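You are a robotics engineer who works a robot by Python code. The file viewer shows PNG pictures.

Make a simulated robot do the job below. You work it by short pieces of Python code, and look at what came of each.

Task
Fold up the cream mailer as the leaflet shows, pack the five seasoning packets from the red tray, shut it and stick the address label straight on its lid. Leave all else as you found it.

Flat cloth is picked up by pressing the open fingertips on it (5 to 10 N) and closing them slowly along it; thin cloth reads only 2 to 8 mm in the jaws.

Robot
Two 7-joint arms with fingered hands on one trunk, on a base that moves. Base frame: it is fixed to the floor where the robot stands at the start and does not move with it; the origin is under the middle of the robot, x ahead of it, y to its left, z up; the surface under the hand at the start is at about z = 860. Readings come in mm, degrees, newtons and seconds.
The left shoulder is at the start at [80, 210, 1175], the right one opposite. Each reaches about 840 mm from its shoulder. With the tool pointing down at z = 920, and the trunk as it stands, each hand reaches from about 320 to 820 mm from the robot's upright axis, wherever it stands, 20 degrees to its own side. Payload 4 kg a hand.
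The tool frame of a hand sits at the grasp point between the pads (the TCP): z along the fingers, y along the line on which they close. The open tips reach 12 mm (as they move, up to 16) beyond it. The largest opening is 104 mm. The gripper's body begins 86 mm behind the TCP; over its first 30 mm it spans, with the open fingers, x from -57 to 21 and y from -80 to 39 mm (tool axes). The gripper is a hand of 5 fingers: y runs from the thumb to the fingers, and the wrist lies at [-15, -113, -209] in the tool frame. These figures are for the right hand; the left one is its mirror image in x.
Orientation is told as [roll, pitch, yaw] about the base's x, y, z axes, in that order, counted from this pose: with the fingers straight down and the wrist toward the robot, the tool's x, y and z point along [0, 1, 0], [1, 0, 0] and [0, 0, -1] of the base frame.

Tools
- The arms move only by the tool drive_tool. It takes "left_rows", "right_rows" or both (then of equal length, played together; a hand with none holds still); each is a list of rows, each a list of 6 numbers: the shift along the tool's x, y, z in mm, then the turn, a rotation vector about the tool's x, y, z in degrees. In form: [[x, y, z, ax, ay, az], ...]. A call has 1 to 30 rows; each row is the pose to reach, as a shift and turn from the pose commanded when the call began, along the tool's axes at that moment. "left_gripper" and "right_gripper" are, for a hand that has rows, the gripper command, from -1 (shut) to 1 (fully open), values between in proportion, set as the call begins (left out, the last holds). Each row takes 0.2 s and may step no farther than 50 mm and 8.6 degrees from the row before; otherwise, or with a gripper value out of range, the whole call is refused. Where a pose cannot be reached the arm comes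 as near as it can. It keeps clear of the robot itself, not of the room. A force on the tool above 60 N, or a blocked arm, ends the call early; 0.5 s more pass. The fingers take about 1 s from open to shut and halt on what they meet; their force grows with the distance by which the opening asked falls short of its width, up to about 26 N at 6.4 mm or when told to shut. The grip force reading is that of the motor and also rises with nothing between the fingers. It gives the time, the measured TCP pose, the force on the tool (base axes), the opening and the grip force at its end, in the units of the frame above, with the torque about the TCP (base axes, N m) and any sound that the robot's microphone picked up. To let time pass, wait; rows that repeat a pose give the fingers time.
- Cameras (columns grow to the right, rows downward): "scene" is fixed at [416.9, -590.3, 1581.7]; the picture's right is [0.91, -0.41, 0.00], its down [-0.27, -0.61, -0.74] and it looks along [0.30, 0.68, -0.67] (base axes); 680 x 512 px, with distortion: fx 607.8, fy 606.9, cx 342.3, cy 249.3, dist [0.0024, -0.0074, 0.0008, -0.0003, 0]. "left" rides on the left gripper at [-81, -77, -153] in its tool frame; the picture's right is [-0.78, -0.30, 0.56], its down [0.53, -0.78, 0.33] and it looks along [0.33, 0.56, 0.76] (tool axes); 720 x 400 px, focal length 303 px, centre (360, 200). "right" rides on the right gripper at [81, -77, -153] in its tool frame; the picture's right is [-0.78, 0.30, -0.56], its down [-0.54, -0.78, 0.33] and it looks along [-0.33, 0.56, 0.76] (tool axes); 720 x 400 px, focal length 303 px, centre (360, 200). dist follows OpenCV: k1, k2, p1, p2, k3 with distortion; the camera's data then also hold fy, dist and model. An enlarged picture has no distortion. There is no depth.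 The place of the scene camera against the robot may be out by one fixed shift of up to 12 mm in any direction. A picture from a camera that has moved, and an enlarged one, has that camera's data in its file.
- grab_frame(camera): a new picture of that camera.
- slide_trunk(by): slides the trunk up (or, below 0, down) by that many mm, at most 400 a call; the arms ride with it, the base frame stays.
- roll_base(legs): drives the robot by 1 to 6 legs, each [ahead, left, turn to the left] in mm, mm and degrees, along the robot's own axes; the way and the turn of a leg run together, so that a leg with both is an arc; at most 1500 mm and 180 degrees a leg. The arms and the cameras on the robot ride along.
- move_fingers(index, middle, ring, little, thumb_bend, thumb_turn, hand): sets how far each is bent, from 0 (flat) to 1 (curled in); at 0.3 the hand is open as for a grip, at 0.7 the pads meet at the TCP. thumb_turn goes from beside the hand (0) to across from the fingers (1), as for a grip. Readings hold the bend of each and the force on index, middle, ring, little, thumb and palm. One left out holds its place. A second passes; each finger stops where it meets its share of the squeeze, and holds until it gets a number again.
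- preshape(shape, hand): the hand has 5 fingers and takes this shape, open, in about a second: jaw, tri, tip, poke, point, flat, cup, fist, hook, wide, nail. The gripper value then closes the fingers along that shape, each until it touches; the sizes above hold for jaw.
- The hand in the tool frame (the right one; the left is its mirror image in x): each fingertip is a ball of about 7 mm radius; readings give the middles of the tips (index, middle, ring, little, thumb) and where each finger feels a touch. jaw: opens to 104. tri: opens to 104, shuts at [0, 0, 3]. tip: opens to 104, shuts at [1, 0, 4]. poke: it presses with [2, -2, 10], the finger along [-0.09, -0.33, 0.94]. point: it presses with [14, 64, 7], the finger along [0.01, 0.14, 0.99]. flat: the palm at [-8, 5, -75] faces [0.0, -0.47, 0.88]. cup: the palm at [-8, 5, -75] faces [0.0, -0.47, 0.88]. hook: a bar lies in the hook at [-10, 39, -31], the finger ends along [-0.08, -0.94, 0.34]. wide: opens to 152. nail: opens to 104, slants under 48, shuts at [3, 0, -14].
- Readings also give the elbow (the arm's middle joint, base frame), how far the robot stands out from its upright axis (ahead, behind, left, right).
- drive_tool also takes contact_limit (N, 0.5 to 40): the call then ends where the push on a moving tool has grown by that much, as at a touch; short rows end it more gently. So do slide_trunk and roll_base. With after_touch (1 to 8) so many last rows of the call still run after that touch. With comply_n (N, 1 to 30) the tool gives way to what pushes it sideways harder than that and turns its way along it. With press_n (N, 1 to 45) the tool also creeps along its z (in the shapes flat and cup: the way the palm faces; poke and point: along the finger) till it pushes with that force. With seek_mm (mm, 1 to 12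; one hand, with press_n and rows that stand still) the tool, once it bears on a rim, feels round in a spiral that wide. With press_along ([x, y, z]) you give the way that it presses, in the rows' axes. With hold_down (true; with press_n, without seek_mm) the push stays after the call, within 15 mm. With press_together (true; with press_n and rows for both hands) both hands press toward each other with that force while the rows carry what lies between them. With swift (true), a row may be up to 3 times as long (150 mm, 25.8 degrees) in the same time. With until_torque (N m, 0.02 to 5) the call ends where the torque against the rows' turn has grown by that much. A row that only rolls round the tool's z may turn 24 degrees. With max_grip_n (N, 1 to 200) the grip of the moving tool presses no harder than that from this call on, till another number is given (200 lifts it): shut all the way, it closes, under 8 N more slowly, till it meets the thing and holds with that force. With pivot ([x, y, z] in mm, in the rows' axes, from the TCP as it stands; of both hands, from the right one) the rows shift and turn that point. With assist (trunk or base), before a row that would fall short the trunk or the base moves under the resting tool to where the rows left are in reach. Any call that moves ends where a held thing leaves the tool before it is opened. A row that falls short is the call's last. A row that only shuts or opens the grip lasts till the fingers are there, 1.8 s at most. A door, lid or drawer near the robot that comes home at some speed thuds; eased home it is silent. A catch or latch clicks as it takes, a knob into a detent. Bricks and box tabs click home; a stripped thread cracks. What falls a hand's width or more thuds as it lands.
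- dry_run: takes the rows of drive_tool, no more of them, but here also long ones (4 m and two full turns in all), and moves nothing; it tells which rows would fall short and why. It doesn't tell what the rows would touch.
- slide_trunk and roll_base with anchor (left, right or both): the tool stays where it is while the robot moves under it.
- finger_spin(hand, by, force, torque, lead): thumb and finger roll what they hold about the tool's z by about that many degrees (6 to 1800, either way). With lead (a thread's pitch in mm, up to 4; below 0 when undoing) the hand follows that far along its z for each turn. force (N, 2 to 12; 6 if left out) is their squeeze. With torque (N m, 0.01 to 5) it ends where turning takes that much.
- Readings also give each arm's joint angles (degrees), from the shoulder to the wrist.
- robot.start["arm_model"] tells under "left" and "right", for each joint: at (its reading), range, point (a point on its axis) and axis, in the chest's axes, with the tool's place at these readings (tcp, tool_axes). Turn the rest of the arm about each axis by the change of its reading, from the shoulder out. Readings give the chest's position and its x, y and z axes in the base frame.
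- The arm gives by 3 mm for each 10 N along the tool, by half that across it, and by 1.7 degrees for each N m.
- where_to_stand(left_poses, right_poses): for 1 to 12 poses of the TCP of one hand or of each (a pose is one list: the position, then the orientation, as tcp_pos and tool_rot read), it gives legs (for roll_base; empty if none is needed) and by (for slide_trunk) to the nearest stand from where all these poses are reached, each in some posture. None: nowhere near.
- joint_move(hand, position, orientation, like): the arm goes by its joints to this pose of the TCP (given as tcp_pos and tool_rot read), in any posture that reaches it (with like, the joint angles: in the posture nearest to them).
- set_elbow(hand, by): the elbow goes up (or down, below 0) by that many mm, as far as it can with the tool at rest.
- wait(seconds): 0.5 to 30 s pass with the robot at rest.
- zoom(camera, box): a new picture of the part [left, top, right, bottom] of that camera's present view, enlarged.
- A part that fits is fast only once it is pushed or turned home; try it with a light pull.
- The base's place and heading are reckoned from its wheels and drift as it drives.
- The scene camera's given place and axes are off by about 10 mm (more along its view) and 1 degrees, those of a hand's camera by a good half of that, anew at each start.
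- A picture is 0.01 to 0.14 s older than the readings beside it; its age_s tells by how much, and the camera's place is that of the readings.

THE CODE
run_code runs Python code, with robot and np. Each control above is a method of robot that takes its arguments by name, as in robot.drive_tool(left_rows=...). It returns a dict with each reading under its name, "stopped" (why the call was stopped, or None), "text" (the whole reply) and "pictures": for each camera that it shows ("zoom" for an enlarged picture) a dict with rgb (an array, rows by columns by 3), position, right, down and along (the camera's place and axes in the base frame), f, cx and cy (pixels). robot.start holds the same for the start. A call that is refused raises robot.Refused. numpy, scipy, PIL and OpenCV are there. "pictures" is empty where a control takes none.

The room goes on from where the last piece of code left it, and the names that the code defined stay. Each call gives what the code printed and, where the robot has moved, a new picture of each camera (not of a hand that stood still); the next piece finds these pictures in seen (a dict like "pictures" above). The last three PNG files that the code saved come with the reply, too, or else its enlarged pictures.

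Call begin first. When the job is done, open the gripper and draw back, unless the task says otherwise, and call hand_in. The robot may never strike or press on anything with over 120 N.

Request:
begin()

```text
The code runs in /workdir/runs/start0.
time_s: 0.0
left_tcp_pos: [458.0, 300.7, 1131.5]
left_tool_rot: [0.0, 0.1, -0.1]
left_wrist_force: [-0.1, 0.3, -0.2]
left_torque: [-0.01, -0.03, -0.02]
left_width: 103.6
left_gripper_force: 0.1
left_shape: jaw
left_bend: [0.3, 0.3, 0.3, 0.3, 0.3, 0.97]
left_finger forces: [0.1, 0.0, 0.0, 0.0, 0.1, 0.1]
left_fingertips: [[-5.9, 57.4, 2.6], [10.6, 59.3, 3.3], [28.3, 60.0, 0.2], [42.9, 57.6, -18.6], [0.2, -59.3, 2.3]]
left_joint angles: [54.2, 77.5, -35.0, 106.4, 62.9, -115.4, 26.9]
left_elbow: [240.5, 451.0, 1097.3]
right_tcp_pos: [556.8, -166.5, 1064.6]
right_tool_rot: [0.0, 0.1, 0.0]
right_wrist_force: [-0.2, -0.2, -0.4]
right_torque: [0.0, -0.01, 0.01]
right_width: 103.7
right_gripper_force: 0.0
right_shape: jaw
right_bend: [0.3, 0.3, 0.3, 0.3, 0.3, 0.97]
right_finger forces: [0.1, 0.0, 0.1, 0.0, 0.0, 0.0]
right_fingertips: [[5.6, 57.8, 2.9], [-10.9, 58.9, 4.0], [-28.0, 59.1, -0.1], [-42.9, 57.0, -18.8], [0.1, -59.3, 1.7]]
right_joint angles: [7.8, 59.3, -15.9, 95.3, 11.6, -115.3, 13.7]
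right_elbow: [328.4, -249.5, 1007.9]
trunk travel left (down, up): [-550.0, 290.0]
robot x, y, heading: [2.7, 1.8, -0.1]
stands out: [633.0, 270.0, 528.0, 304.0]
chest position: [4.2, 1.7, 1173.7]
chest axes: [[1.0, 0.0, -0.0028], [0.0, 1.0, -0.0007], [0.0028, 0.0007, 1.0]]
at 0 s; pictures: scene, right, left
```

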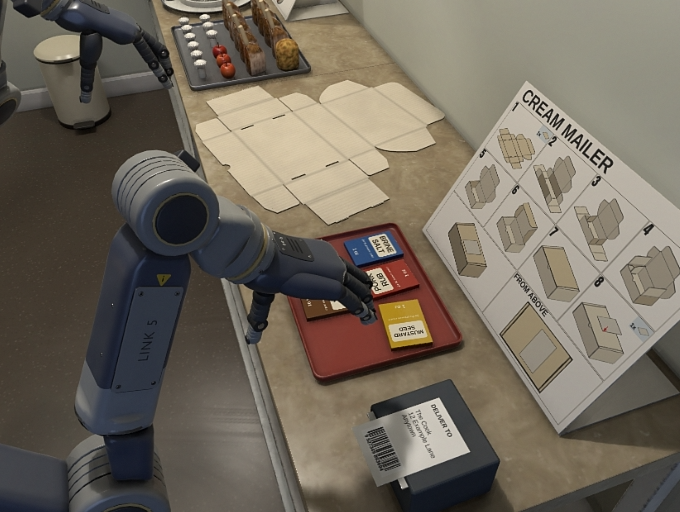

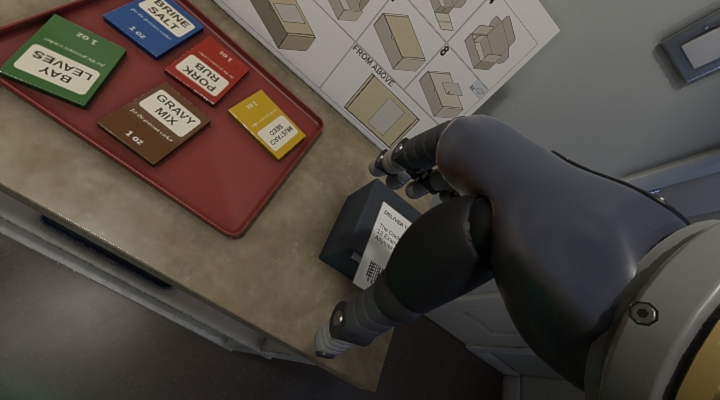

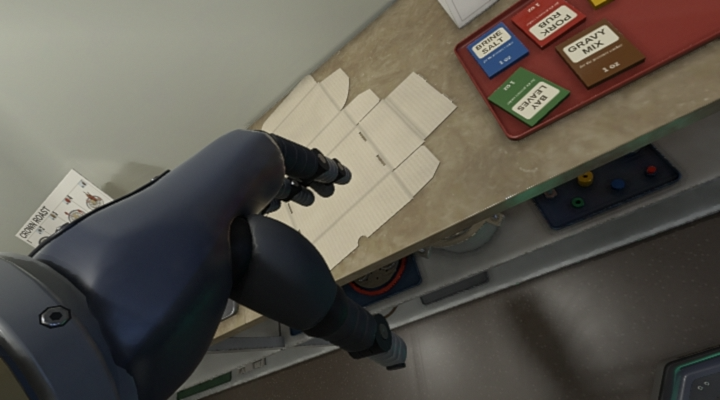

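```python
from PIL import Image
import cv2
print(robot.start.keys())
for k,v in robot.start['pictures'].items():
    print(k,{a:b for a,b in v.items() if a!='rgb'})
r=robot.zoom(camera='scene',box=[420,70,680,270]); Image.fromarray(r['pictures']['zoom']['rgb']).save('a.png')
print(r['text'])
r=robot.zoom(camera='scene',box=[430,200,680,430]); Image.fromarray(r['pictures']['zoom']['rgb']).save('b.png')
r=robot.zoom(camera='scene',box=[185,60,455,240]); Image.fromarray(r['pictures']['zoom']['rgb']).save('c.png')
print(r['pictures']['zoom']['rgb'].shape)
```

```text
dict_keys(['stopped', 'text', 'time_s', 'left_tcp_pos', 'left_tool_rot', 'left_wrist_force', 'left_torque', 'left_width', 'left_gripper_force', 'left_shape', 'left_bend', 'left_finger forces', 'left_fingertips', 'left_joint angles', 'left_elbow', 'right_tcp_pos', 'right_tool_rot', 'right_wrist_force', 'right_torque', 'right_width', 'right_gripper_force', 'right_shape', 'right_bend', 'right_finger forces', 'right_fingertips', 'right_joint angles', 'right_elbow', 'trunk travel left (down, up)', 'robot x, y, heading', 'stands out', 'chest position', 'chest axes', 'pictures', 'arm_model'])
scene {'position': array([ 416.9, -590.3, 1581.7]), 'right': array([ 0.9139, -0.406 ,  0.    ]), 'down': array([-0.2731, -0.6149, -0.7398]), 'along': array([ 0.3003,  0.6761, -0.6728]), 'f': 607.8, 'cx': 342.3, 'cy': 249.3, 'fy': 606.9, 'dist': array([ 0.0024, -0.0074,  0.0008, -0.0003,  0.    ]), 'model': 'radial', 'age_s': 0.061}
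right {'position': array([ 481.3,  -86. , 1216.6]), 'right': array([ 0.2973, -0.7761,  0.5563]), 'down': array([-0.777 , -0.5351, -0.3314]), 'along': array([ 0.5549, -0.3337, -0.7621]), 'f': 302.8, 'cx': 360.0, 'cy': 200.0, 'age_s': 0.038}
left {'position': array([ 381.7,  220.2, 1284.8]), 'right': array([-0.2969, -0.776 , -0.5564]), 'down': array([-0.7769,  0.5352, -0.3317]), 'along': array([ 0.5552,  0.3338, -0.7618]), 'f': 302.8, 'cx': 360.0, 'cy': 200.0, 'age_s': 0.03}
2.56 times; it has an f, cx and cy of its own
(513, 680, 3)
at 0 s; pictures: a.png, b.png, c.png
```

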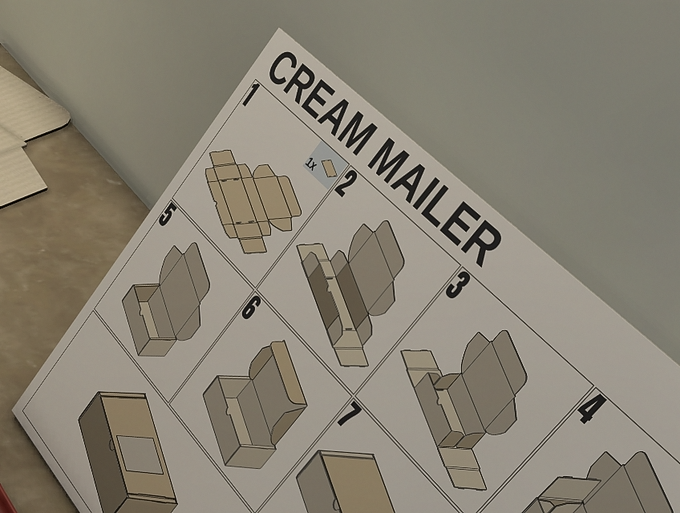

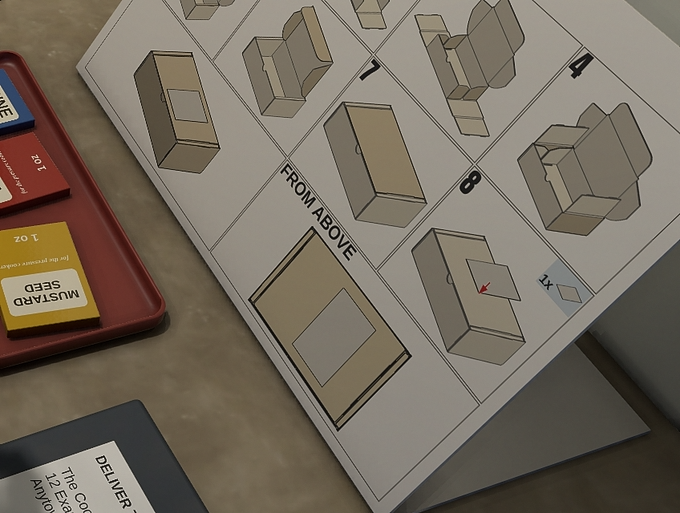

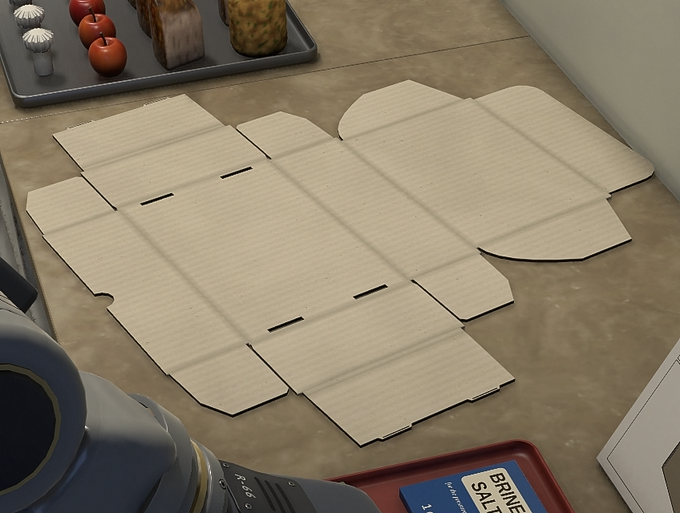

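```python
def ray(p,u,v):
    if 'dist' in p and p.get('dist') is not None and np.any(p['dist']):
        K=np.array([[p['f'],0,p['cx']],[0,p.get('fy',p['f']),p['cy']],[0,0,1]])
        x,y=cv2.undistortPoints(np.array([[[u,v]]],float),K,np.array(p['dist']))[0,0]
    else:
        x=(u-p['cx'])/p['f']; y=(v-p['cy'])/p.get('fy',p['f'])
    return np.array(p['along'])+x*np.array(p['right'])+y*np.array(p['down'])
def onz(p,u,v,z=860):
    d=ray(p,u,v); o=np.array(p['position']); return o+d*(z-o[2])/d[2]
def proj(p,P):
    P=np.asarray(P,float); d=P-np.array(p['position'])
    z=d@np.array(p['along']); x=d@np.array(p['right'])/z; y=d@np.array(p['down'])/z
    if 'dist' in p and p.get('dist') is not None:
        k1,k2,p1,p2,k3=p['dist']; r2=x*x+y*y; q=1+k1*r2+k2*r2*r2
        x,y=x*q+2*p1*x*y+p2*(r2+2*x*x), y*q+p1*(r2+2*y*y)+2*p2*x*y
    return np.stack([p['cx']+p['f']*x,p['cy']+p.get('fy',p['f'])*y],-1)
def zoom(cam,box):
    return robot.zoom(camera=cam,box=[float(b) for b in box])['pictures']['zoom']
def save(a,n): Image.fromarray(a).save(n)
S0=robot.start['pictures']['scene']
# leaflet corners in scene px: TL(527,81), BL(424,231), BR(560,433), TR unknown ~ (712,230)
zs=[]
for box in [[430,80,560,180],[500,110,630,210],[420,160,550,260],[520,170,650,270],[550,220,680,320],[430,210,560,310],[500,270,630,370],[550,280,680,380],[480,330,610,430]]:
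    zs.append(zoom('scene',box))
print({a:b for a,b in zs[0].items() if a!='rgb'})
TL=onz(S0,527,81,1100);BL=onz(S0,424,231);BR=onz(S0,560,433)
print(BL,BR)
ex=(BR-BL)/np.linalg.norm(BR-BL)
d=ray(S0,527,81);o=S0['position'];t=((BL-o)@ex)/(d@ex);TL=o+t*d;print(TL)
ey=(BL-TL);H=np.linalg.norm(ey);ey/=H;W=np.linalg.norm(BR-BL);print(W,H)
def mosaic(pics,Pts):
    out=np.zeros(Pts.shape[:2]+(3,),np.uint8)
    for p in pics:
        uv=proj(p,Pts).astype(np.float32)
        im=cv2.remap(p['rgb'],uv[...,0],uv[...,1],cv2.INTER_CUBIC)
        h,w=p['rgb'].shape[:2]
        m=(uv[...,0]>1)&(uv[...,0]<w-2)&(uv[...,1]>1)&(uv[...,1]<h-2)
        out[m]=im[m]
    return out
s=5
a,b=np.meshgrid(np.arange(0,W*s)/s,np.arange(0,H*s)/s)
Pts=TL+a[...,None]*ex+b[...,None]*ey
m=mosaic([S0]+zs,Pts); m=np.clip(m*1.5,0,255).astype(np.uint8); print(m.shape)
save(m,'a.png')
```

```text
{'position': array([ 416.9, -590.3, 1581.7]), 'right': array([ 0.9139, -0.406 ,  0.    ]), 'down': array([-0.2731, -0.6149, -0.7398]), 'along': array([ 0.3003,  0.6761, -0.6728]), 'f': 3110.5, 'cx': -441.9, 'cy': 868.3, 'age_s': 0.061}
[895.53500526 119.85184877 860.        ] [ 855.61637029 -312.74061408  860.        ]
[1046.39170318  105.93114054 1131.75353054]
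434.4303584368986 311.1294116419044
(1556, 2173, 3)
at 0 s; pictures: none, as the robot has not moved
```

View /workdir/runs/start0/a.png

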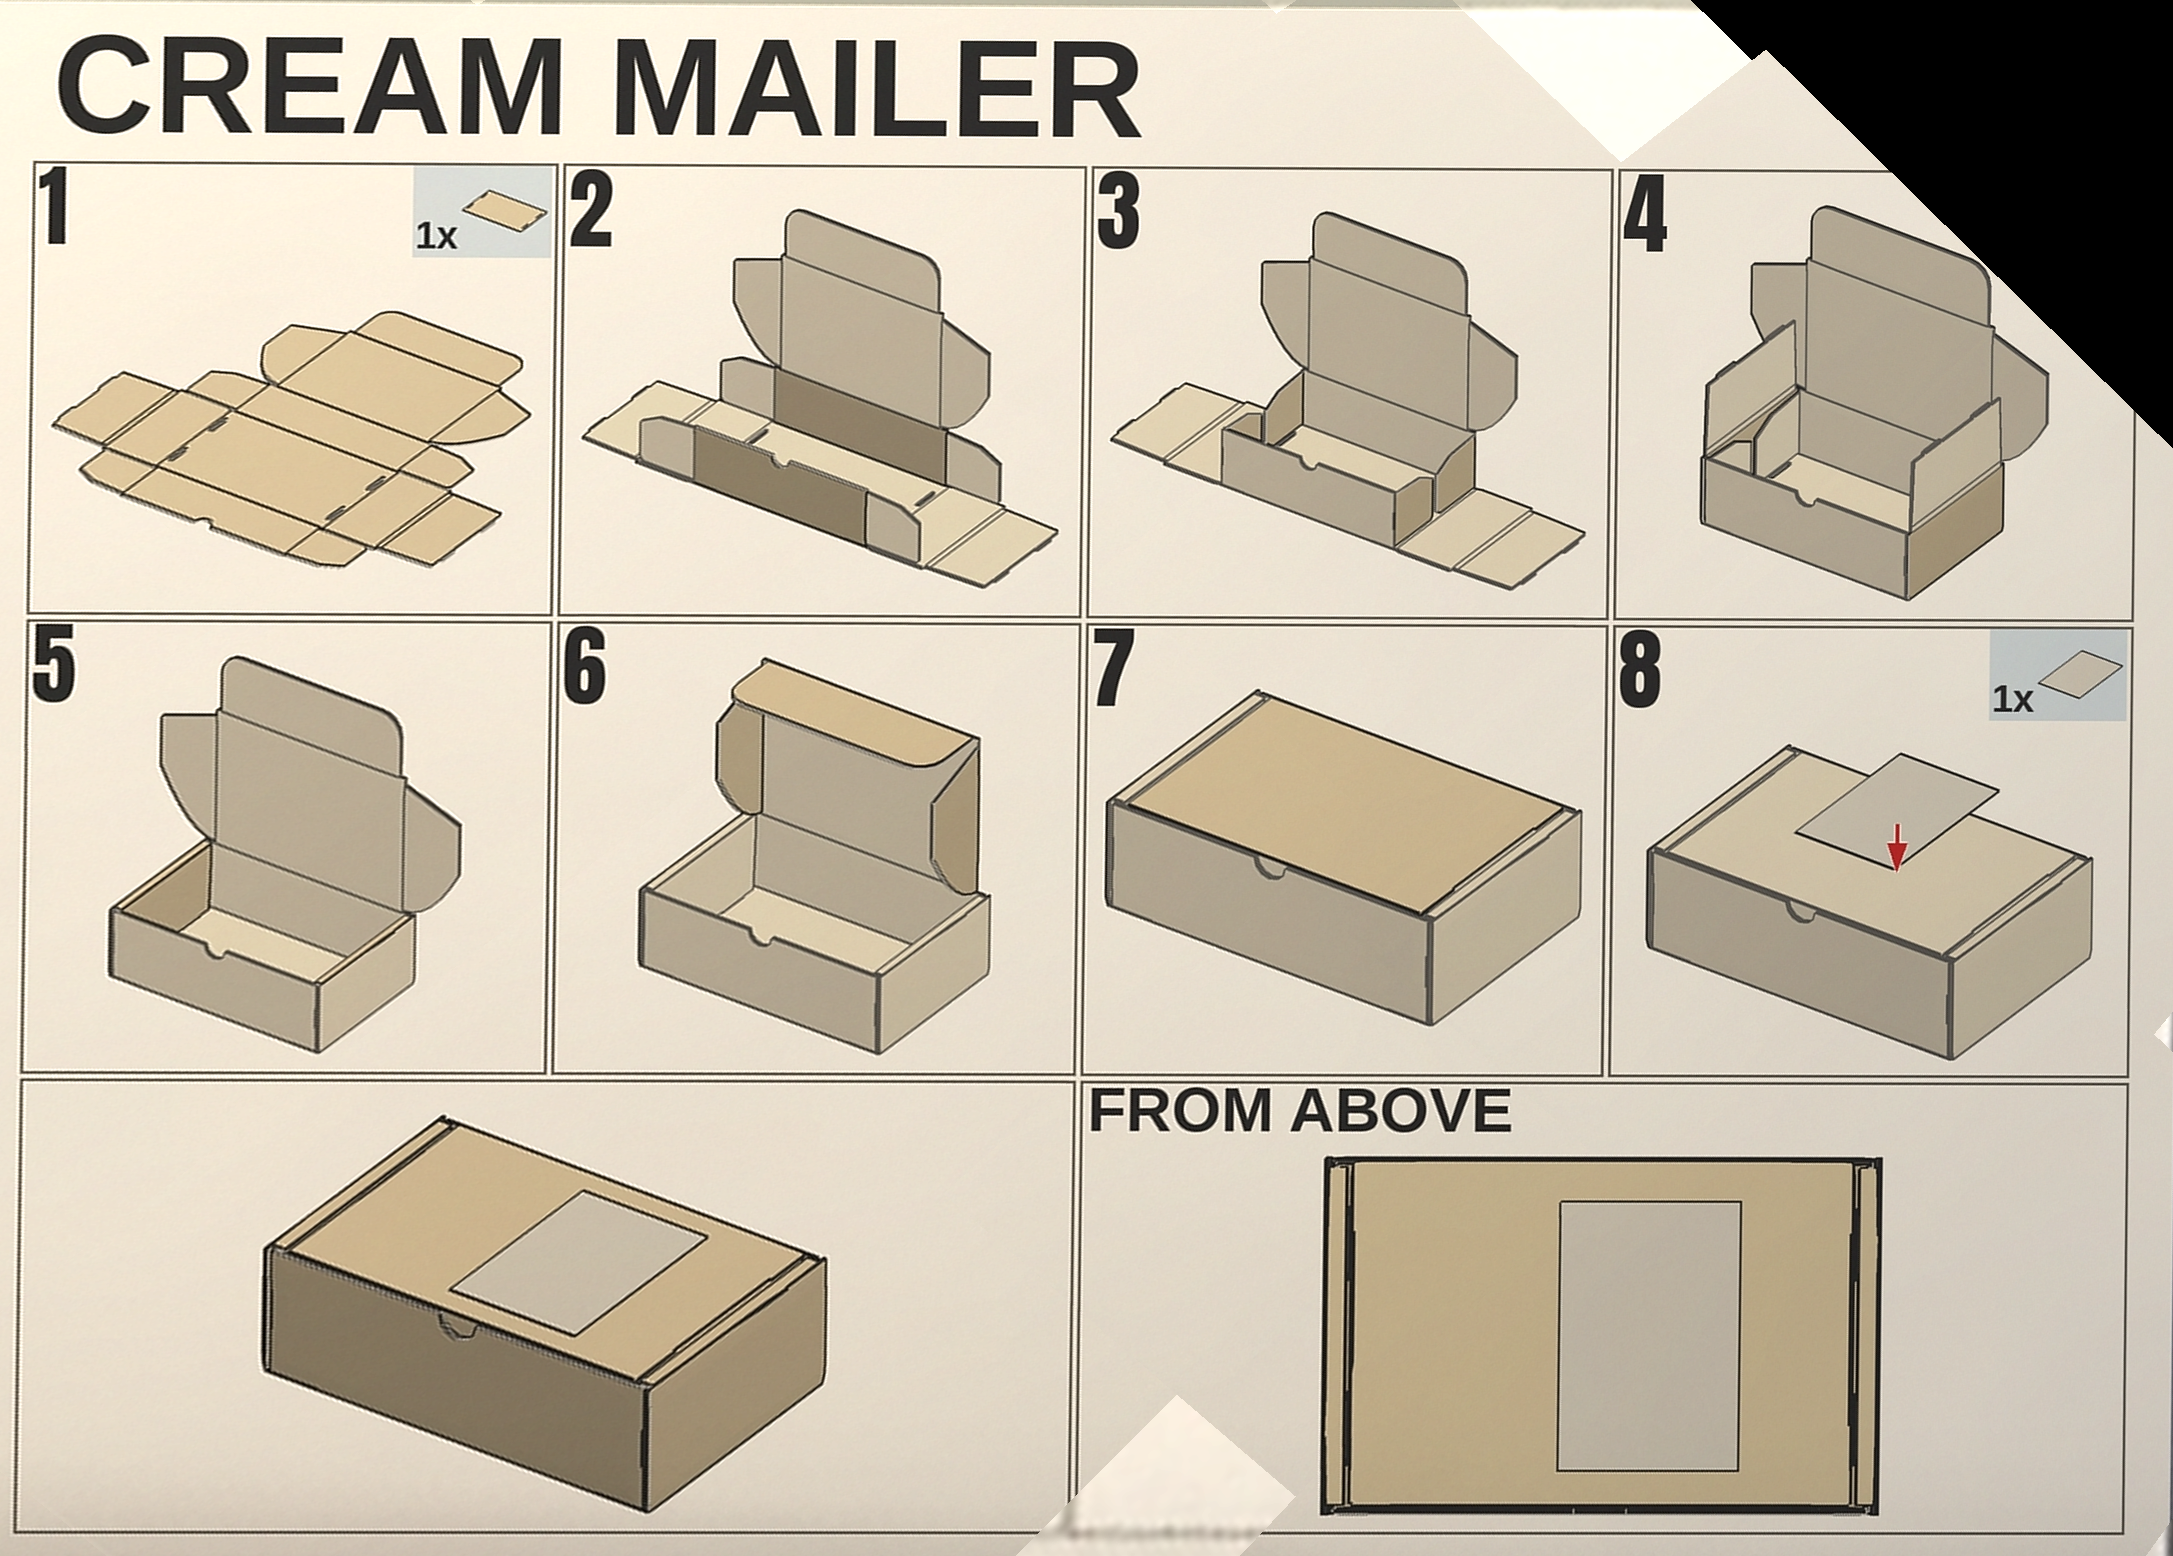

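```python
def topview(pics,x0,x1,y0,y1,z=862,s=2,grid=50,gain=1.0):
    # image up = +x, left = +y
    a,b=np.meshgrid(np.arange(0,(y1-y0)*s)/s,np.arange(0,(x1-x0)*s)/s)
    P=np.stack([x1-b,y1-a,np.full_like(a,z)],-1)
    m=mosaic(pics,P); m=np.clip(m*gain,0,255).astype(np.uint8)
    if grid:
        ov=m.copy()
        for x in range(int(np.ceil(x0/grid))*grid,int(x1)+1,grid):
            r=int((x1-x)*s); cv2.line(ov,(0,r),(m.shape[1],r),(0,255,255),1)
        for y in range(int(np.ceil(y0/grid))*grid,int(y1)+1,grid):
            c=int((y1-y)*s); cv2.line(ov,(c,0),(c,m.shape[0]),(0,255,255),1)
        m=cv2.addWeighted(m,0.75,ov,0.25,0)
        for x in range(int(np.ceil(x0/grid))*grid,int(x1)+1,grid):
            cv2.putText(m,str(x),(2,int((x1-x)*s)-2),0,0.4,(255,255,0),1)
        for y in range(int(np.ceil(y0/grid))*grid,int(y1)+1,grid):
            cv2.putText(m,str(y),(int((y1-y)*s)+2,12),0,0.4,(255,255,0),1)
    return m
zs=[zoom('scene',b) for b in [[185,70,325,175],[310,70,450,175],[200,140,340,245],[310,140,450,245]]]
save(topview([S0]+zs,480,1020,80,720,s=2),'a.png')
save(topview([S0],400,1150,-500,1100,s=0.8,grid=100),'b.png')
```

```text
at 0 s; pictures: a.png, b.png
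```

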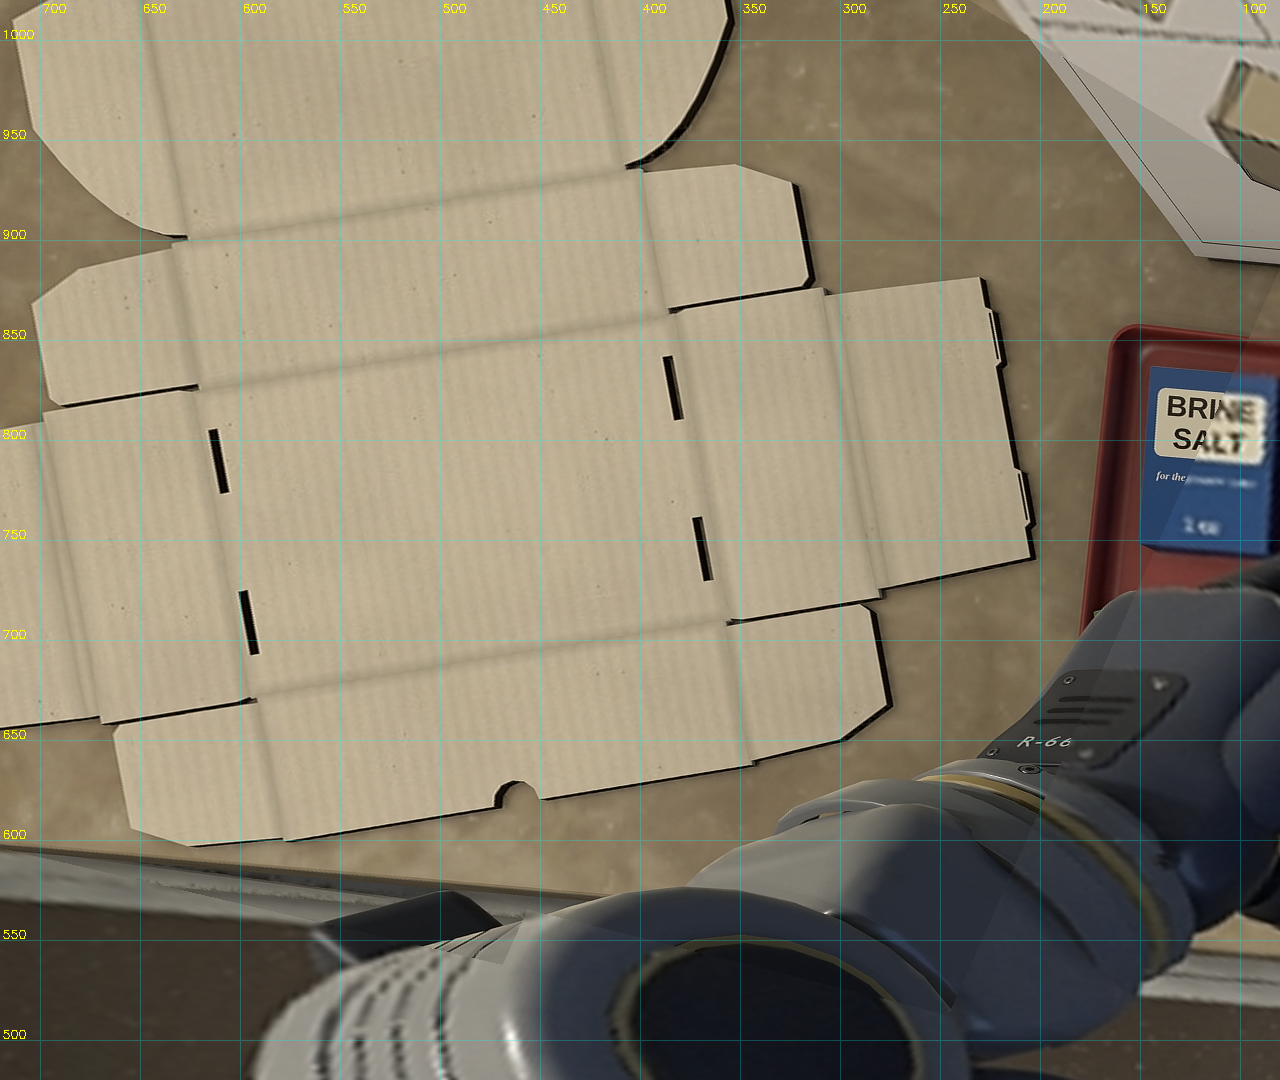

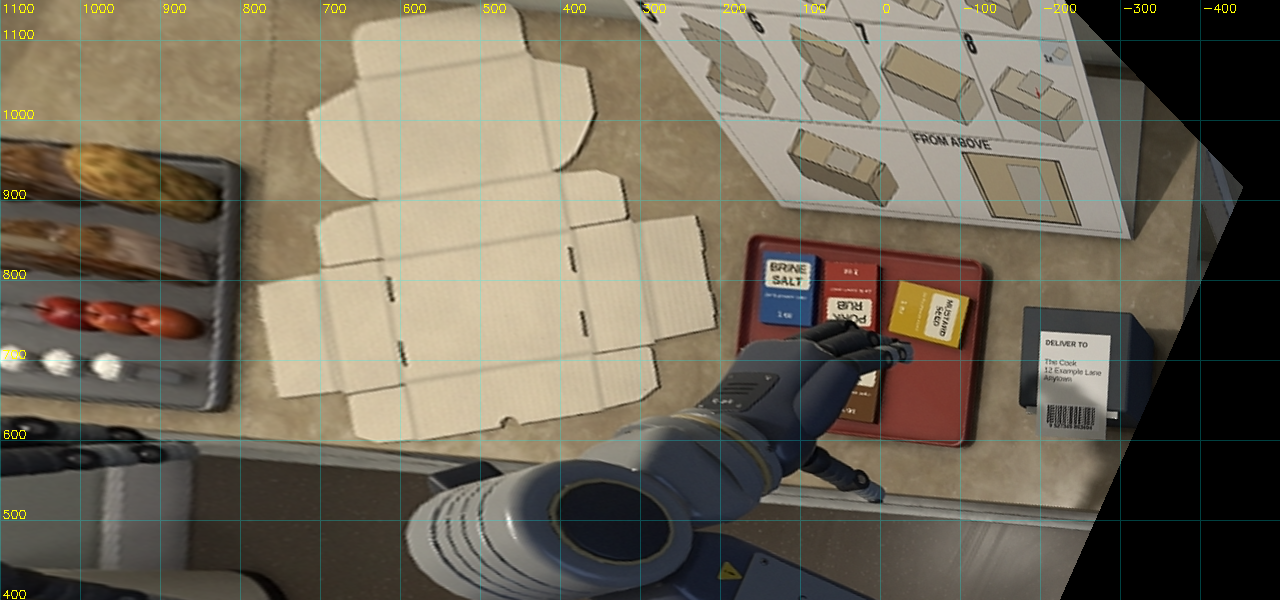

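```python
print(robot.start['arm_model'])
save(zoom('scene',[290,150,403,235])['rgb'],'a.png')
save(zoom('scene',[345,80,458,165])['rgb'],'b.png')
save(zoom('scene',[345,370,510,512])['rgb'],'c.png')
```

```text
{'left': {'at': [54.2, 77.5, -35.05, 106.42, 62.86, -115.4, 26.89], 'range': [[-107.0, 107.0], [-66.0, 124.0], [-147.0, 147.0], [2.0, 147.0], [-164.0, 164.0], [-115.0, 115.0], [-172.0, 172.0]], 'point': [[76.5, 209.1, 70.5], [76.7, 209.2, 0.5], [128.2, 280.5, -18.8], [236.9, 450.6, -79.8], [259.4, 397.3, -0.7], [337.4, 313.9, 168.3], [379.7, 313.9, 112.6]], 'axis': [[-0.0028, -0.0007, 1.0], [0.8111, -0.5849, 0.0019], [-0.5716, -0.792, 0.2142], [0.5929, -0.5792, -0.5594], [-0.3825, 0.4088, -0.8286], [-0.3601, -0.8918, -0.2737], [-0.6045, -0.0004, 0.7966]], 'slides': [False, False, False, False, False, False, False], 'tcp': [451.6, 299.0, -40.5], 'tool_axes': [[-0.0001, 1.0, 0.0003], [1.0, 0.0001, 0.0034], [0.0034, 0.0003, -1.0]]}, 'right': {'at': [7.75, 59.29, -15.88, 95.27, 11.64, -115.27, 13.72], 'range': [[-107.0, 107.0], [-66.0, 124.0], [-147.0, 147.0], [2.0, 147.0], [-164.0, 164.0], [-115.0, 115.0], [-172.0, 172.0]], 'point': [[76.5, -210.9, 70.2], [76.7, -210.8, 0.2], [153.5, -221.2, -45.6], [322.3, -249.6, -168.9], [346.6, -227.1, -76.6], [436.5, -183.4, 101.2], [478.9, -183.4, 45.5]], 'axis': [[0.0028, 0.0007, -1.0], [-0.1349, -0.9909, -0.0011], [0.8534, -0.1156, -0.5083], [0.0081, -0.9721, 0.2346], [0.4407, 0.2141, 0.8718], [0.1891, -0.9715, 0.143], [0.6054, 0.0007, -0.7959]], 'slides': [False, False, False, False, False, False, False], 'tcp': [550.9, -168.3, -107.5], 'tool_axes': [[-0.0003, 1.0, 0.0006], [1.0, 0.0003, 0.0045], [0.0045, 0.0006, -1.0]]}}
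at 0 s; pictures: a.png, b.png, c.png
```

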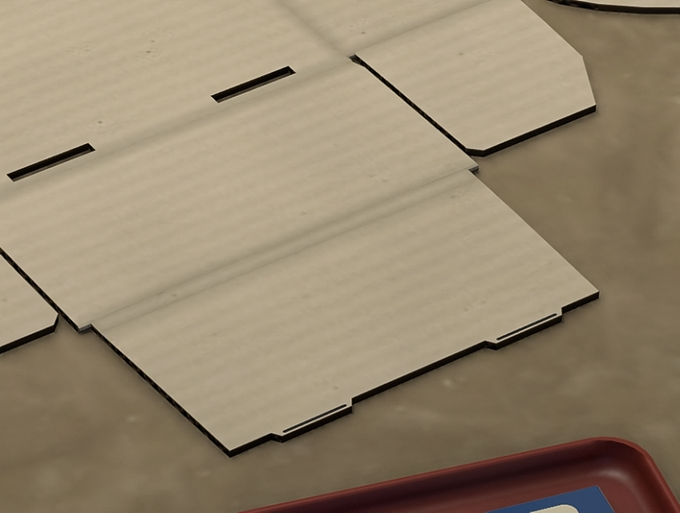

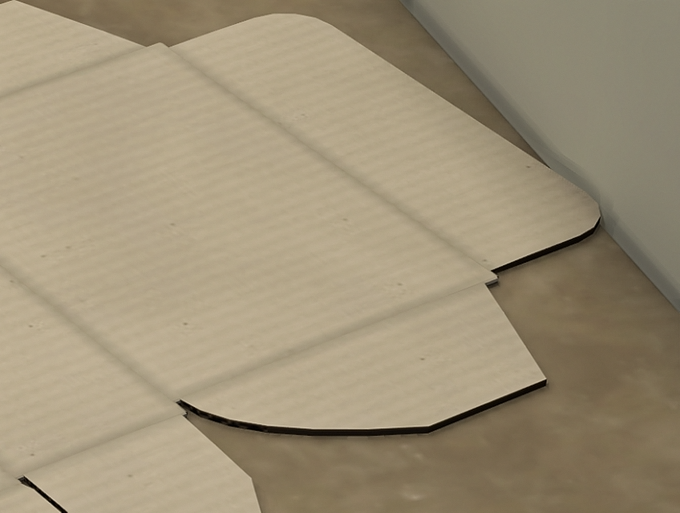

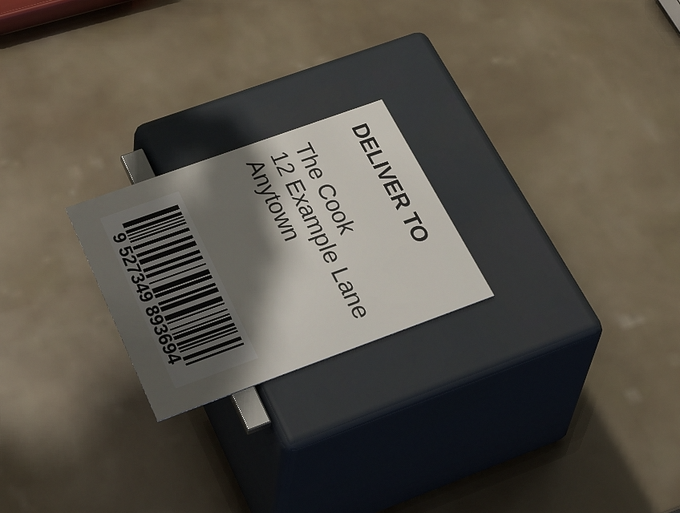

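```python
lib=r'''
import numpy as np, cv2, time
from PIL import Image
from scipy.spatial.transform import Rotation as Ro, Slerp
np.set_printoptions(precision=1,suppress=True,linewidth=160)
A=lambda *a: np.array(a,float)
R0=np.array([[0,1,0],[1,0,0],[0,0,-1.]]).T
def rot(ax,deg):
    v={'x':A(1,0,0),'y':A(0,1,0),'z':A(0,0,1)}[ax] if isinstance(ax,str) else np.asarray(ax,float)/np.linalg.norm(ax)
    return Ro.from_rotvec(v*np.radians(deg)).as_matrix()
def Rm(r,p=None,y=None):
    if p is None: r,p,y=r
    return Ro.from_euler('xyz',[r,p,y],degrees=True).as_matrix()@R0
def rpy(R): return Ro.from_matrix(R@R0.T).as_euler('xyz',degrees=True)
# work frame W (counter): origin WO, heading WH in base frame
WO=A(579,490,860); WH=-5.0
def RW(): return rot('z',WH)
def w2b(p): return np.asarray(p,float)@RW().T+WO
def b2w(p): return (np.asarray(p,float)-WO)@RW()
st={}
def upd(r):
    for k,v in r.items():
        if k!='pictures': st[k]=v
    return r
def pose(h):
    return b2w(st[h+'_tcp_pos']), RW().T@Rm(st[h+'_tool_rot'])
def force(h): return np.array(st[h+'_wrist_force'])@RW()
def tips(h):
    p,R=pose(h); return p+np.array(st[h+'_fingertips'])@R.T
def cmdpose(h):
    p,R=pose(h); F=force(h)
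    if np.linalg.norm(F)>1.2:
        f=R.T@F; p=p-R@(f*A(.15,.15,.3))
        T=np.array(st[h+'_torque'])@RW()
        R=Ro.from_rotvec(-np.radians(1.7)*T).as_matrix()@R
    return p,R
def show(hs=('left','right'),r=None):
    if isinstance(hs,str): hs=[hs]
    for h in hs:
        p,R=pose(h)
        print(h,'p',p,'rpy',rpy(R),'F',force(h),'w',st[h+'_width'],'ff',st[h+'_finger forces'],'q',np.round(st[h+'_joint angles']).astype(int).tolist())
def rel(c,t):
    return list(c[1].T@(t[0]-c[0]))+list(np.degrees(Ro.from_matrix(c[1].T@t[1]).as_rotvec()))
def interp(a,b,n):
    rv=Ro.from_matrix(a[1].T@b[1]).as_rotvec()
    return [(a[0]+(b[0]-a[0])*k/n, a[1]@Ro.from_rotvec(rv*k/n).as_matrix()) for k in range(1,n+1)]
def nsteps(a,b,mm,deg):
    return max(1,int(np.ceil(np.linalg.norm(b[0]-a[0])/mm)),int(np.ceil(np.degrees(Ro.from_matrix(a[1].T@b[1]).magnitude())/deg)))
def extra(r):
    out=[]
    for l in r['text'].split('\n'):
        k=l.split(':')[0]
        if k.startswith('left_') or k.startswith('right_') or k in('time_s','trunk travel left (down, up)','robot x, y, heading','stands out','chest position','chest axes') or l.startswith('at ') or not l.strip(): continue
        out.append(l)
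    return out
def report(r):
    e=extra(r)
    if r.get('stopped') or e: print('  >>',r.get('stopped'),e)
    for k in r:
        if 'sound' in k: print('  SOUND',r[k])
last={}
def go(left=None,right=None,mm=30,deg=7,hold=0,dry=False,**kw):
    """left/right: a pose (p,R) in W or a list of waypoints (equal counts for both)."""
    W={h:(w if isinstance(w,list) else [w]) for h,w in (('left',left),('right',right)) if w is not None}
    c={h:cmdpose(h) for h in W}; seq={h:[] for h in W}; prev=dict(c)
    for i in range(len(next(iter(W.values())))):
        t={h:(np.asarray(W[h][i][0],float),W[h][i][1]) for h in W}
        n=max(nsteps(prev[h],t[h],mm,deg) for h in W)
        for h in W: seq[h]+=interp(prev[h],t[h],n)
        prev=t
    for h in W: seq[h]+=[seq[h][-1]]*hold
    N=len(next(iter(seq.values())))
    if dry:
        k=max(1,int(np.ceil(N/30))); idx=list(range(N-1,-1,-k))[::-1]
        r=robot.dry_run(**{h+'_rows':[rel(c[h],seq[h][i]) for i in idx] for h in W}); print(r['text']); return r
    for s in range(0,N,30):
        r=upd(robot.drive_tool(**{h+'_rows':[rel(c[h],t) for t in seq[h][s:s+30]] for h in W},**kw)); report(r)
        last.update(r.get('pictures',{}))
        if r['stopped']: break
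        e=min(s+30,N)-1
        err=max(np.linalg.norm(cmdpose(h)[0]-seq[h][e][0]) for h in W)
        if err>8 and not any(k in kw for k in('press_n','comply_n')):
            print('  !! off by',round(err,1)); r['stopped']='off'; break
        c={h:cmdpose(h) for h in W}
    return r
def mv(h,p=None,R=None,d=None,tip=None,**kw):
    c=cmdpose(h); R=c[1] if R is None else R
    if p is None: p=c[0]+(0 if d is None else np.asarray(d,float))
    elif tip is not None: p=np.asarray(p,float)-R@np.asarray(tip,float)
    return go(**{h:(np.asarray(p,float),R)},**kw)
def TP(p,R,tip): return (np.asarray(p,float)-R@np.asarray(tip,float),R)
def jm(h,p,R,like=None):
    kw={} if like is None else {'like':[float(x) for x in like]}
    r=upd(robot.joint_move(hand=h,position=[float(x) for x in w2b(p)],orientation=[float(x) for x in rpy(RW()@R)],**kw)); report(r); return r
def shape(h,s): r=upd(robot.preshape(shape=s,hand=h)); report(r); return r
def fing(h,**k): r=upd(robot.move_fingers(hand=h,**k)); report(r); return r
def grip(h,g,n=3,**kw):
    r=upd(robot.drive_tool(**{h+'_rows':[[0]*6]*n,h+'_gripper':float(g)},**kw)); report(r); return r
def wait(s=0.5): r=upd(robot.wait(seconds=s)); report(r); return r
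def grab(c): return robot.grab_frame(camera=c)['pictures'][c]
'''
open('lib.py','w').write(lib); exec(lib); upd(robot.start)
save(topview([S0,zoom('scene',[150,60,290,165]),zoom('scene',[220,300,400,435])],480,700,-300,1000,z=860,s=1,grid=50),'a.png')
for uv in [(176,80),(183,108),(190,137),(247,316),(279,417),(300,480)]: print(uv,onz(S0,*uv))
save(topview([robot.start['pictures']['left']],480,1020,-100,720,z=862,s=1.2,grid=50),'b.png')
save(topview([robot.start['pictures']['right']],400,1020,-400,300,z=862,s=1.2,grid=50),'c.png')
```

```text
(176, 80) [612.7 893.6 860. ]
(183, 108) [596.3 744.6 860. ]
(190, 137) [581.1 610.6 860. ]
(247, 316) [538.5  53.1 860. ]
(279, 417) [ 523.7 -138.9  860. ]
(300, 480) [ 517.6 -234.   860. ]
at 0 s; pictures: a.png, b.png, c.png
```

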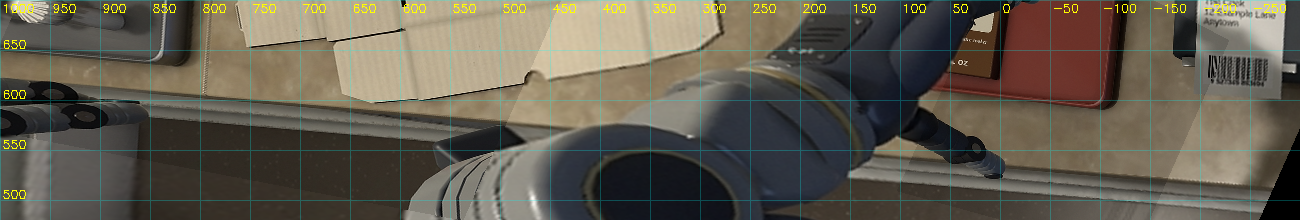

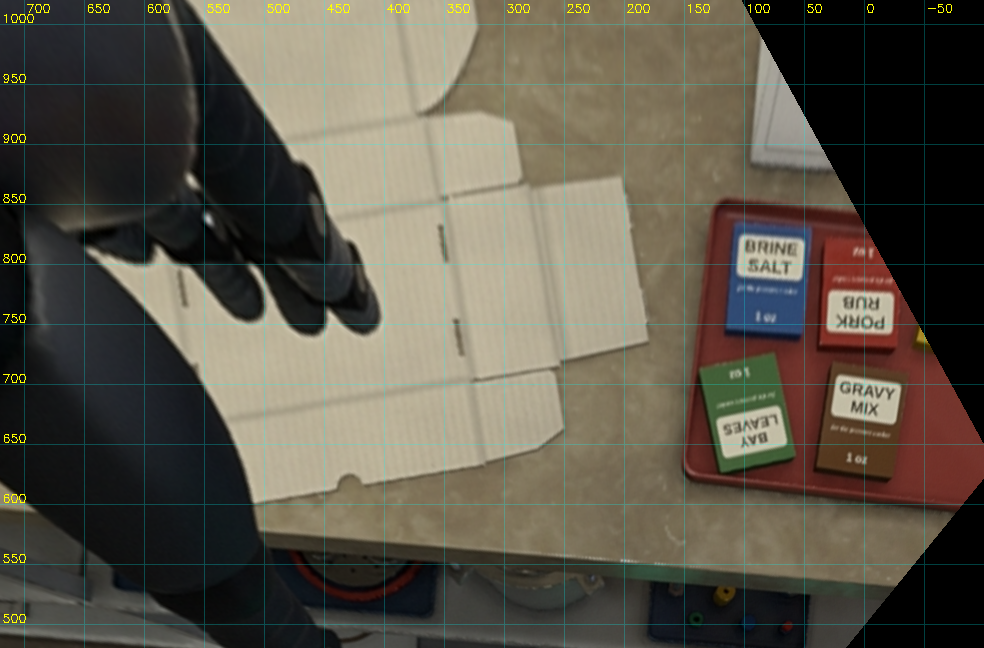

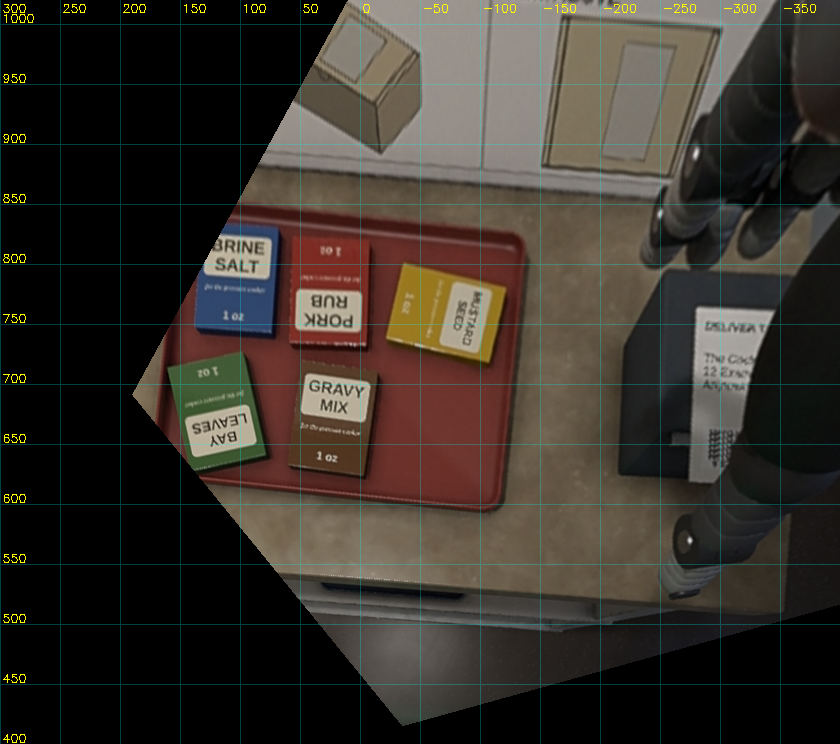

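```python
WO=A(577,470,860)
r=upd(robot.slide_trunk(by=130)); report(r)
T=w2b([-430,0,0]); x,y,hd=st['robot x, y, heading']; print(T,x,y,hd)
r=upd(robot.roll_base(legs=[[0,0,-5-hd]])); report(r)
x,y,hd=st['robot x, y, heading']; d=rot('z',-hd)@(T-A(x,y,860))
r=upd(robot.roll_base(legs=[[float(d[0]),float(d[1]),0]])); report(r)
print(r['text']); show()
```

```text
[148.6 507.5 860. ] 2.7 1.8 -0.1
time_s: 6.9
left_tcp_pos: [632.2, 742.9, 1261.0]
left_tool_rot: [-0.1, 0.2, -5.8]
left_wrist_force: [-0.8, -0.4, 0.1]
left_torque: [-0.01, 0.01, -0.03]
left_width: 103.6
left_gripper_force: 0.1
left_shape: jaw
left_bend: [0.3, 0.3, 0.3, 0.3, 0.3, 0.97]
left_finger forces: [0.0, 0.1, 0.0, 0.1, 0.0, 0.1]
left_fingertips: [[-5.9, 57.4, 2.6], [10.6, 59.3, 3.3], [28.3, 60.0, 0.2], [42.9, 57.6, -18.6], [0.2, -59.3, 2.3]]
left_joint angles: [54.3, 77.6, -35.1, 106.4, 63.1, -115.4, 27.0]
left_elbow: [431.0, 914.9, 1223.7]
right_tcp_pos: [683.5, 268.1, 1194.1]
right_tool_rot: [-0.1, 0.1, -5.8]
right_wrist_force: [-0.2, 0.4, -0.1]
right_torque: [0.01, 0.01, 0.0]
right_width: 103.7
right_gripper_force: 0.1
right_shape: jaw
right_bend: [0.3, 0.3, 0.3, 0.3, 0.3, 0.97]
right_finger forces: [0.0, 0.0, 0.1, 0.1, 0.0, 0.0]
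right_fingertips: [[5.6, 57.8, 2.9], [-10.9, 58.9, 4.0], [-28.0, 59.1, -0.1], [-42.9, 57.0, -18.8], [0.1, -59.3, 1.7]]
right_joint angles: [7.8, 59.4, -16.0, 95.1, 11.8, -115.3, 13.8]
right_elbow: [444.9, 208.9, 1136.7]
trunk travel left (down, up): [-680.0, 160.0]
robot x, y, heading: [145.7, 487.0, -5.9]
stands out: [634.0, 270.0, 529.0, 304.0]
chest position: [150.4, 489.8, 1304.7]
chest axes: [[0.9949, -0.1009, -0.0031], [0.1009, 0.9949, -0.0014], [0.0032, 0.0011, 1.0]]
left p [ 31.2 276.7 401. ] rpy [-0.1  0.2 -0.8] F [-0.8 -0.5  0.1] w 103.6 ff [0.0, 0.1, 0.0, 0.1, 0.0, 0.1] q [54, 78, -35, 106, 63, -115, 27]
right p [ 123.7 -191.8  334.1] rpy [-0.1  0.1 -0.8] F [-0.2  0.4 -0.1] w 103.7 ff [0.0, 0.0, 0.1, 0.1, 0.0, 0.0] q [8, 59, -16, 95, 12, -115, 14]
at 7 s; pictures: scene, right, left
```

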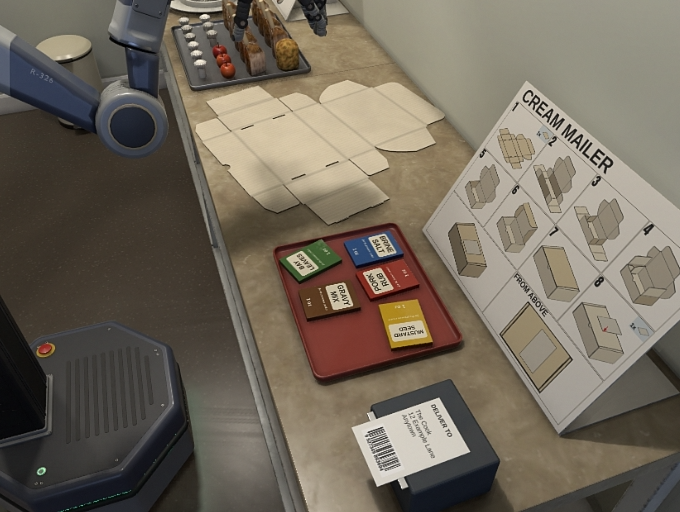

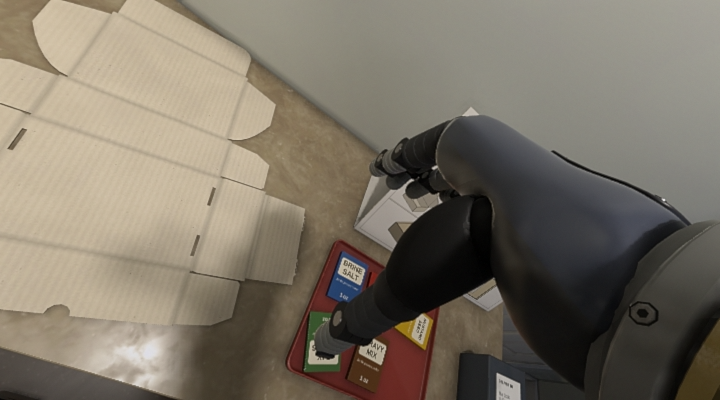

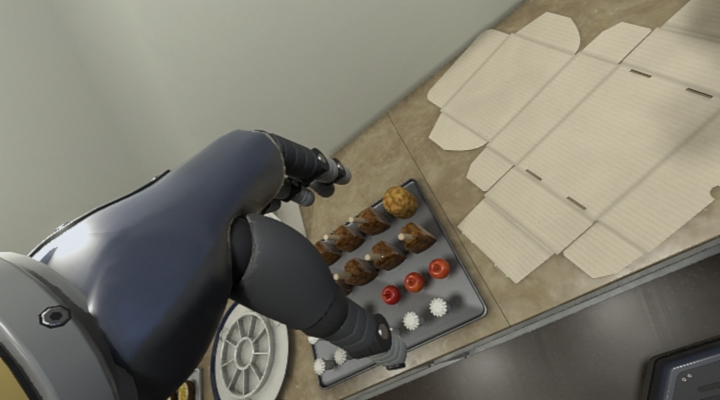

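```python
SZ=[zoom('scene',b) for b in [[185,70,325,175],[310,70,450,175],[200,140,340,245],[310,140,450,245],[180,50,460,260]]]
S1=grab('scene')
views=[]
def snap(h):
    wait(0.5); p=grab(h); views.append((h,p,pose(h)))
snap('left');snap('right')
PL=[(A(120,230,230),Rm(0,-15,0)),(A(160,130,170),Rm(0,-10,-35)),(A(220,200,200),Rm(15,-30,-20)),(A(100,170,130),Rm(0,-20,15))]
for p,R in PL:
    mv('left',p,R); snap('left'); show('left')
mv('left',A(60,280,260),Rm(0,-15,0))
M=np.diag([1,-1,1.])
def mir(p,R): return (M@p, M@R@np.diag([-1,1,1.]))
for p,R in PL:
    mv('right',*mir(p,R)); snap('right'); show('right')
```

```text
>> None ["left joints allow a turn about the tool's z of: [200.0, -60.0]"]
left p [116.5 231.2 230.2] rpy [  0.1 -15.1   0.1] F [-0.1 -0.4 -0.2] w 103.6 ff [0.0, 0.0, 0.1, 0.0, 0.0, 0.0] q [63, 50, -69, 111, 29, -73, 29]
  >> None ["left joints allow a turn about the tool's z of: [140.0, -190.0]"]
left p [161.5 131.9 171. ] rpy [  0.  -10.  -34.9] F [0.1 0.2 0.6] w 103.6 ff [0.0, 0.0, 0.1, 0.1, 0.0, 0.0] q [49, 57, -72, 88, 60, -57, -6]
  >> None ["left joints allow a turn about the tool's z of: [190.0, -190.0]"]
left p [218.  197.6 197.9] rpy [ 15.1 -29.8 -20.4] F [-0.3  0.9 -0.1] w 103.6 ff [0.1, 0.0, 0.1, 0.1, 0.1, 0.1] q [53, 44, -70, 93, 18, -42, 12]
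  >> None ["left joints allow a turn about the tool's z of: [250.0, -180.0]"]
left p [102.2 168.5 132.9] rpy [ -0.2 -20.1  15.4] F [-0.2 -0.   0.3] w 103.6 ff [0.0, 0.1, 0.1, 0.0, 0.0, 0.0] q [49, 15, -68, 109, -21, -68, 40]
  >> None ["left joints allow a turn about the tool's z of: [200.0, -60.0]"]
  >> None ["right joints allow a turn about the tool's z of: [200.0, -210.0]"]
right p [ 117.7 -232.8  231. ] rpy [ -0.  -15.   -0.1] F [-0.1  0.2  0.3] w 103.7 ff [0.0, 0.1, 0.0, 0.0, 0.0, 0.0] q [17, 29, -18, 110, 7, -85, 5]
  >> None ["right joints allow a turn about the tool's z of: [190.0, -130.0]"]
right p [ 159.  -126.9  170.3] rpy [ -0.1 -10.3  35.1] F [-0.6  1.3 -1. ] w 103.7 ff [0.0, 0.0, 0.1, 0.0, 0.0, 0.1] q [13, 36, -22, 87, 32, -76, -22]
  >> None ["right joints allow a turn about the tool's z of: [190.0, -190.0]"]
right p [ 222.3 -201.9  200.8] rpy [-15.3 -29.7  20.3] F [ 0.2 -0.3  0.2] w 103.7 ff [0.1, 0.1, 0.0, 0.0, 0.0, 0.1] q [14, 28, -19, 91, 10, -49, -15]
  >> None ["right joints allow a turn about the tool's z of: [170.0, -250.0]"]
right p [  99.7 -167.1  130.6] rpy [  0.3 -19.8 -15.2] F [-0.6  0.2  0.4] w 103.7 ff [0.0, 0.0, 0.0, 0.0, 0.0, 0.0] q [-3, 10, -18, 106, -29, -68, 36]
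at 28 s; pictures: scene, right, left, 029_zoom.png, 030_zoom.png, 031_zoom.png
```

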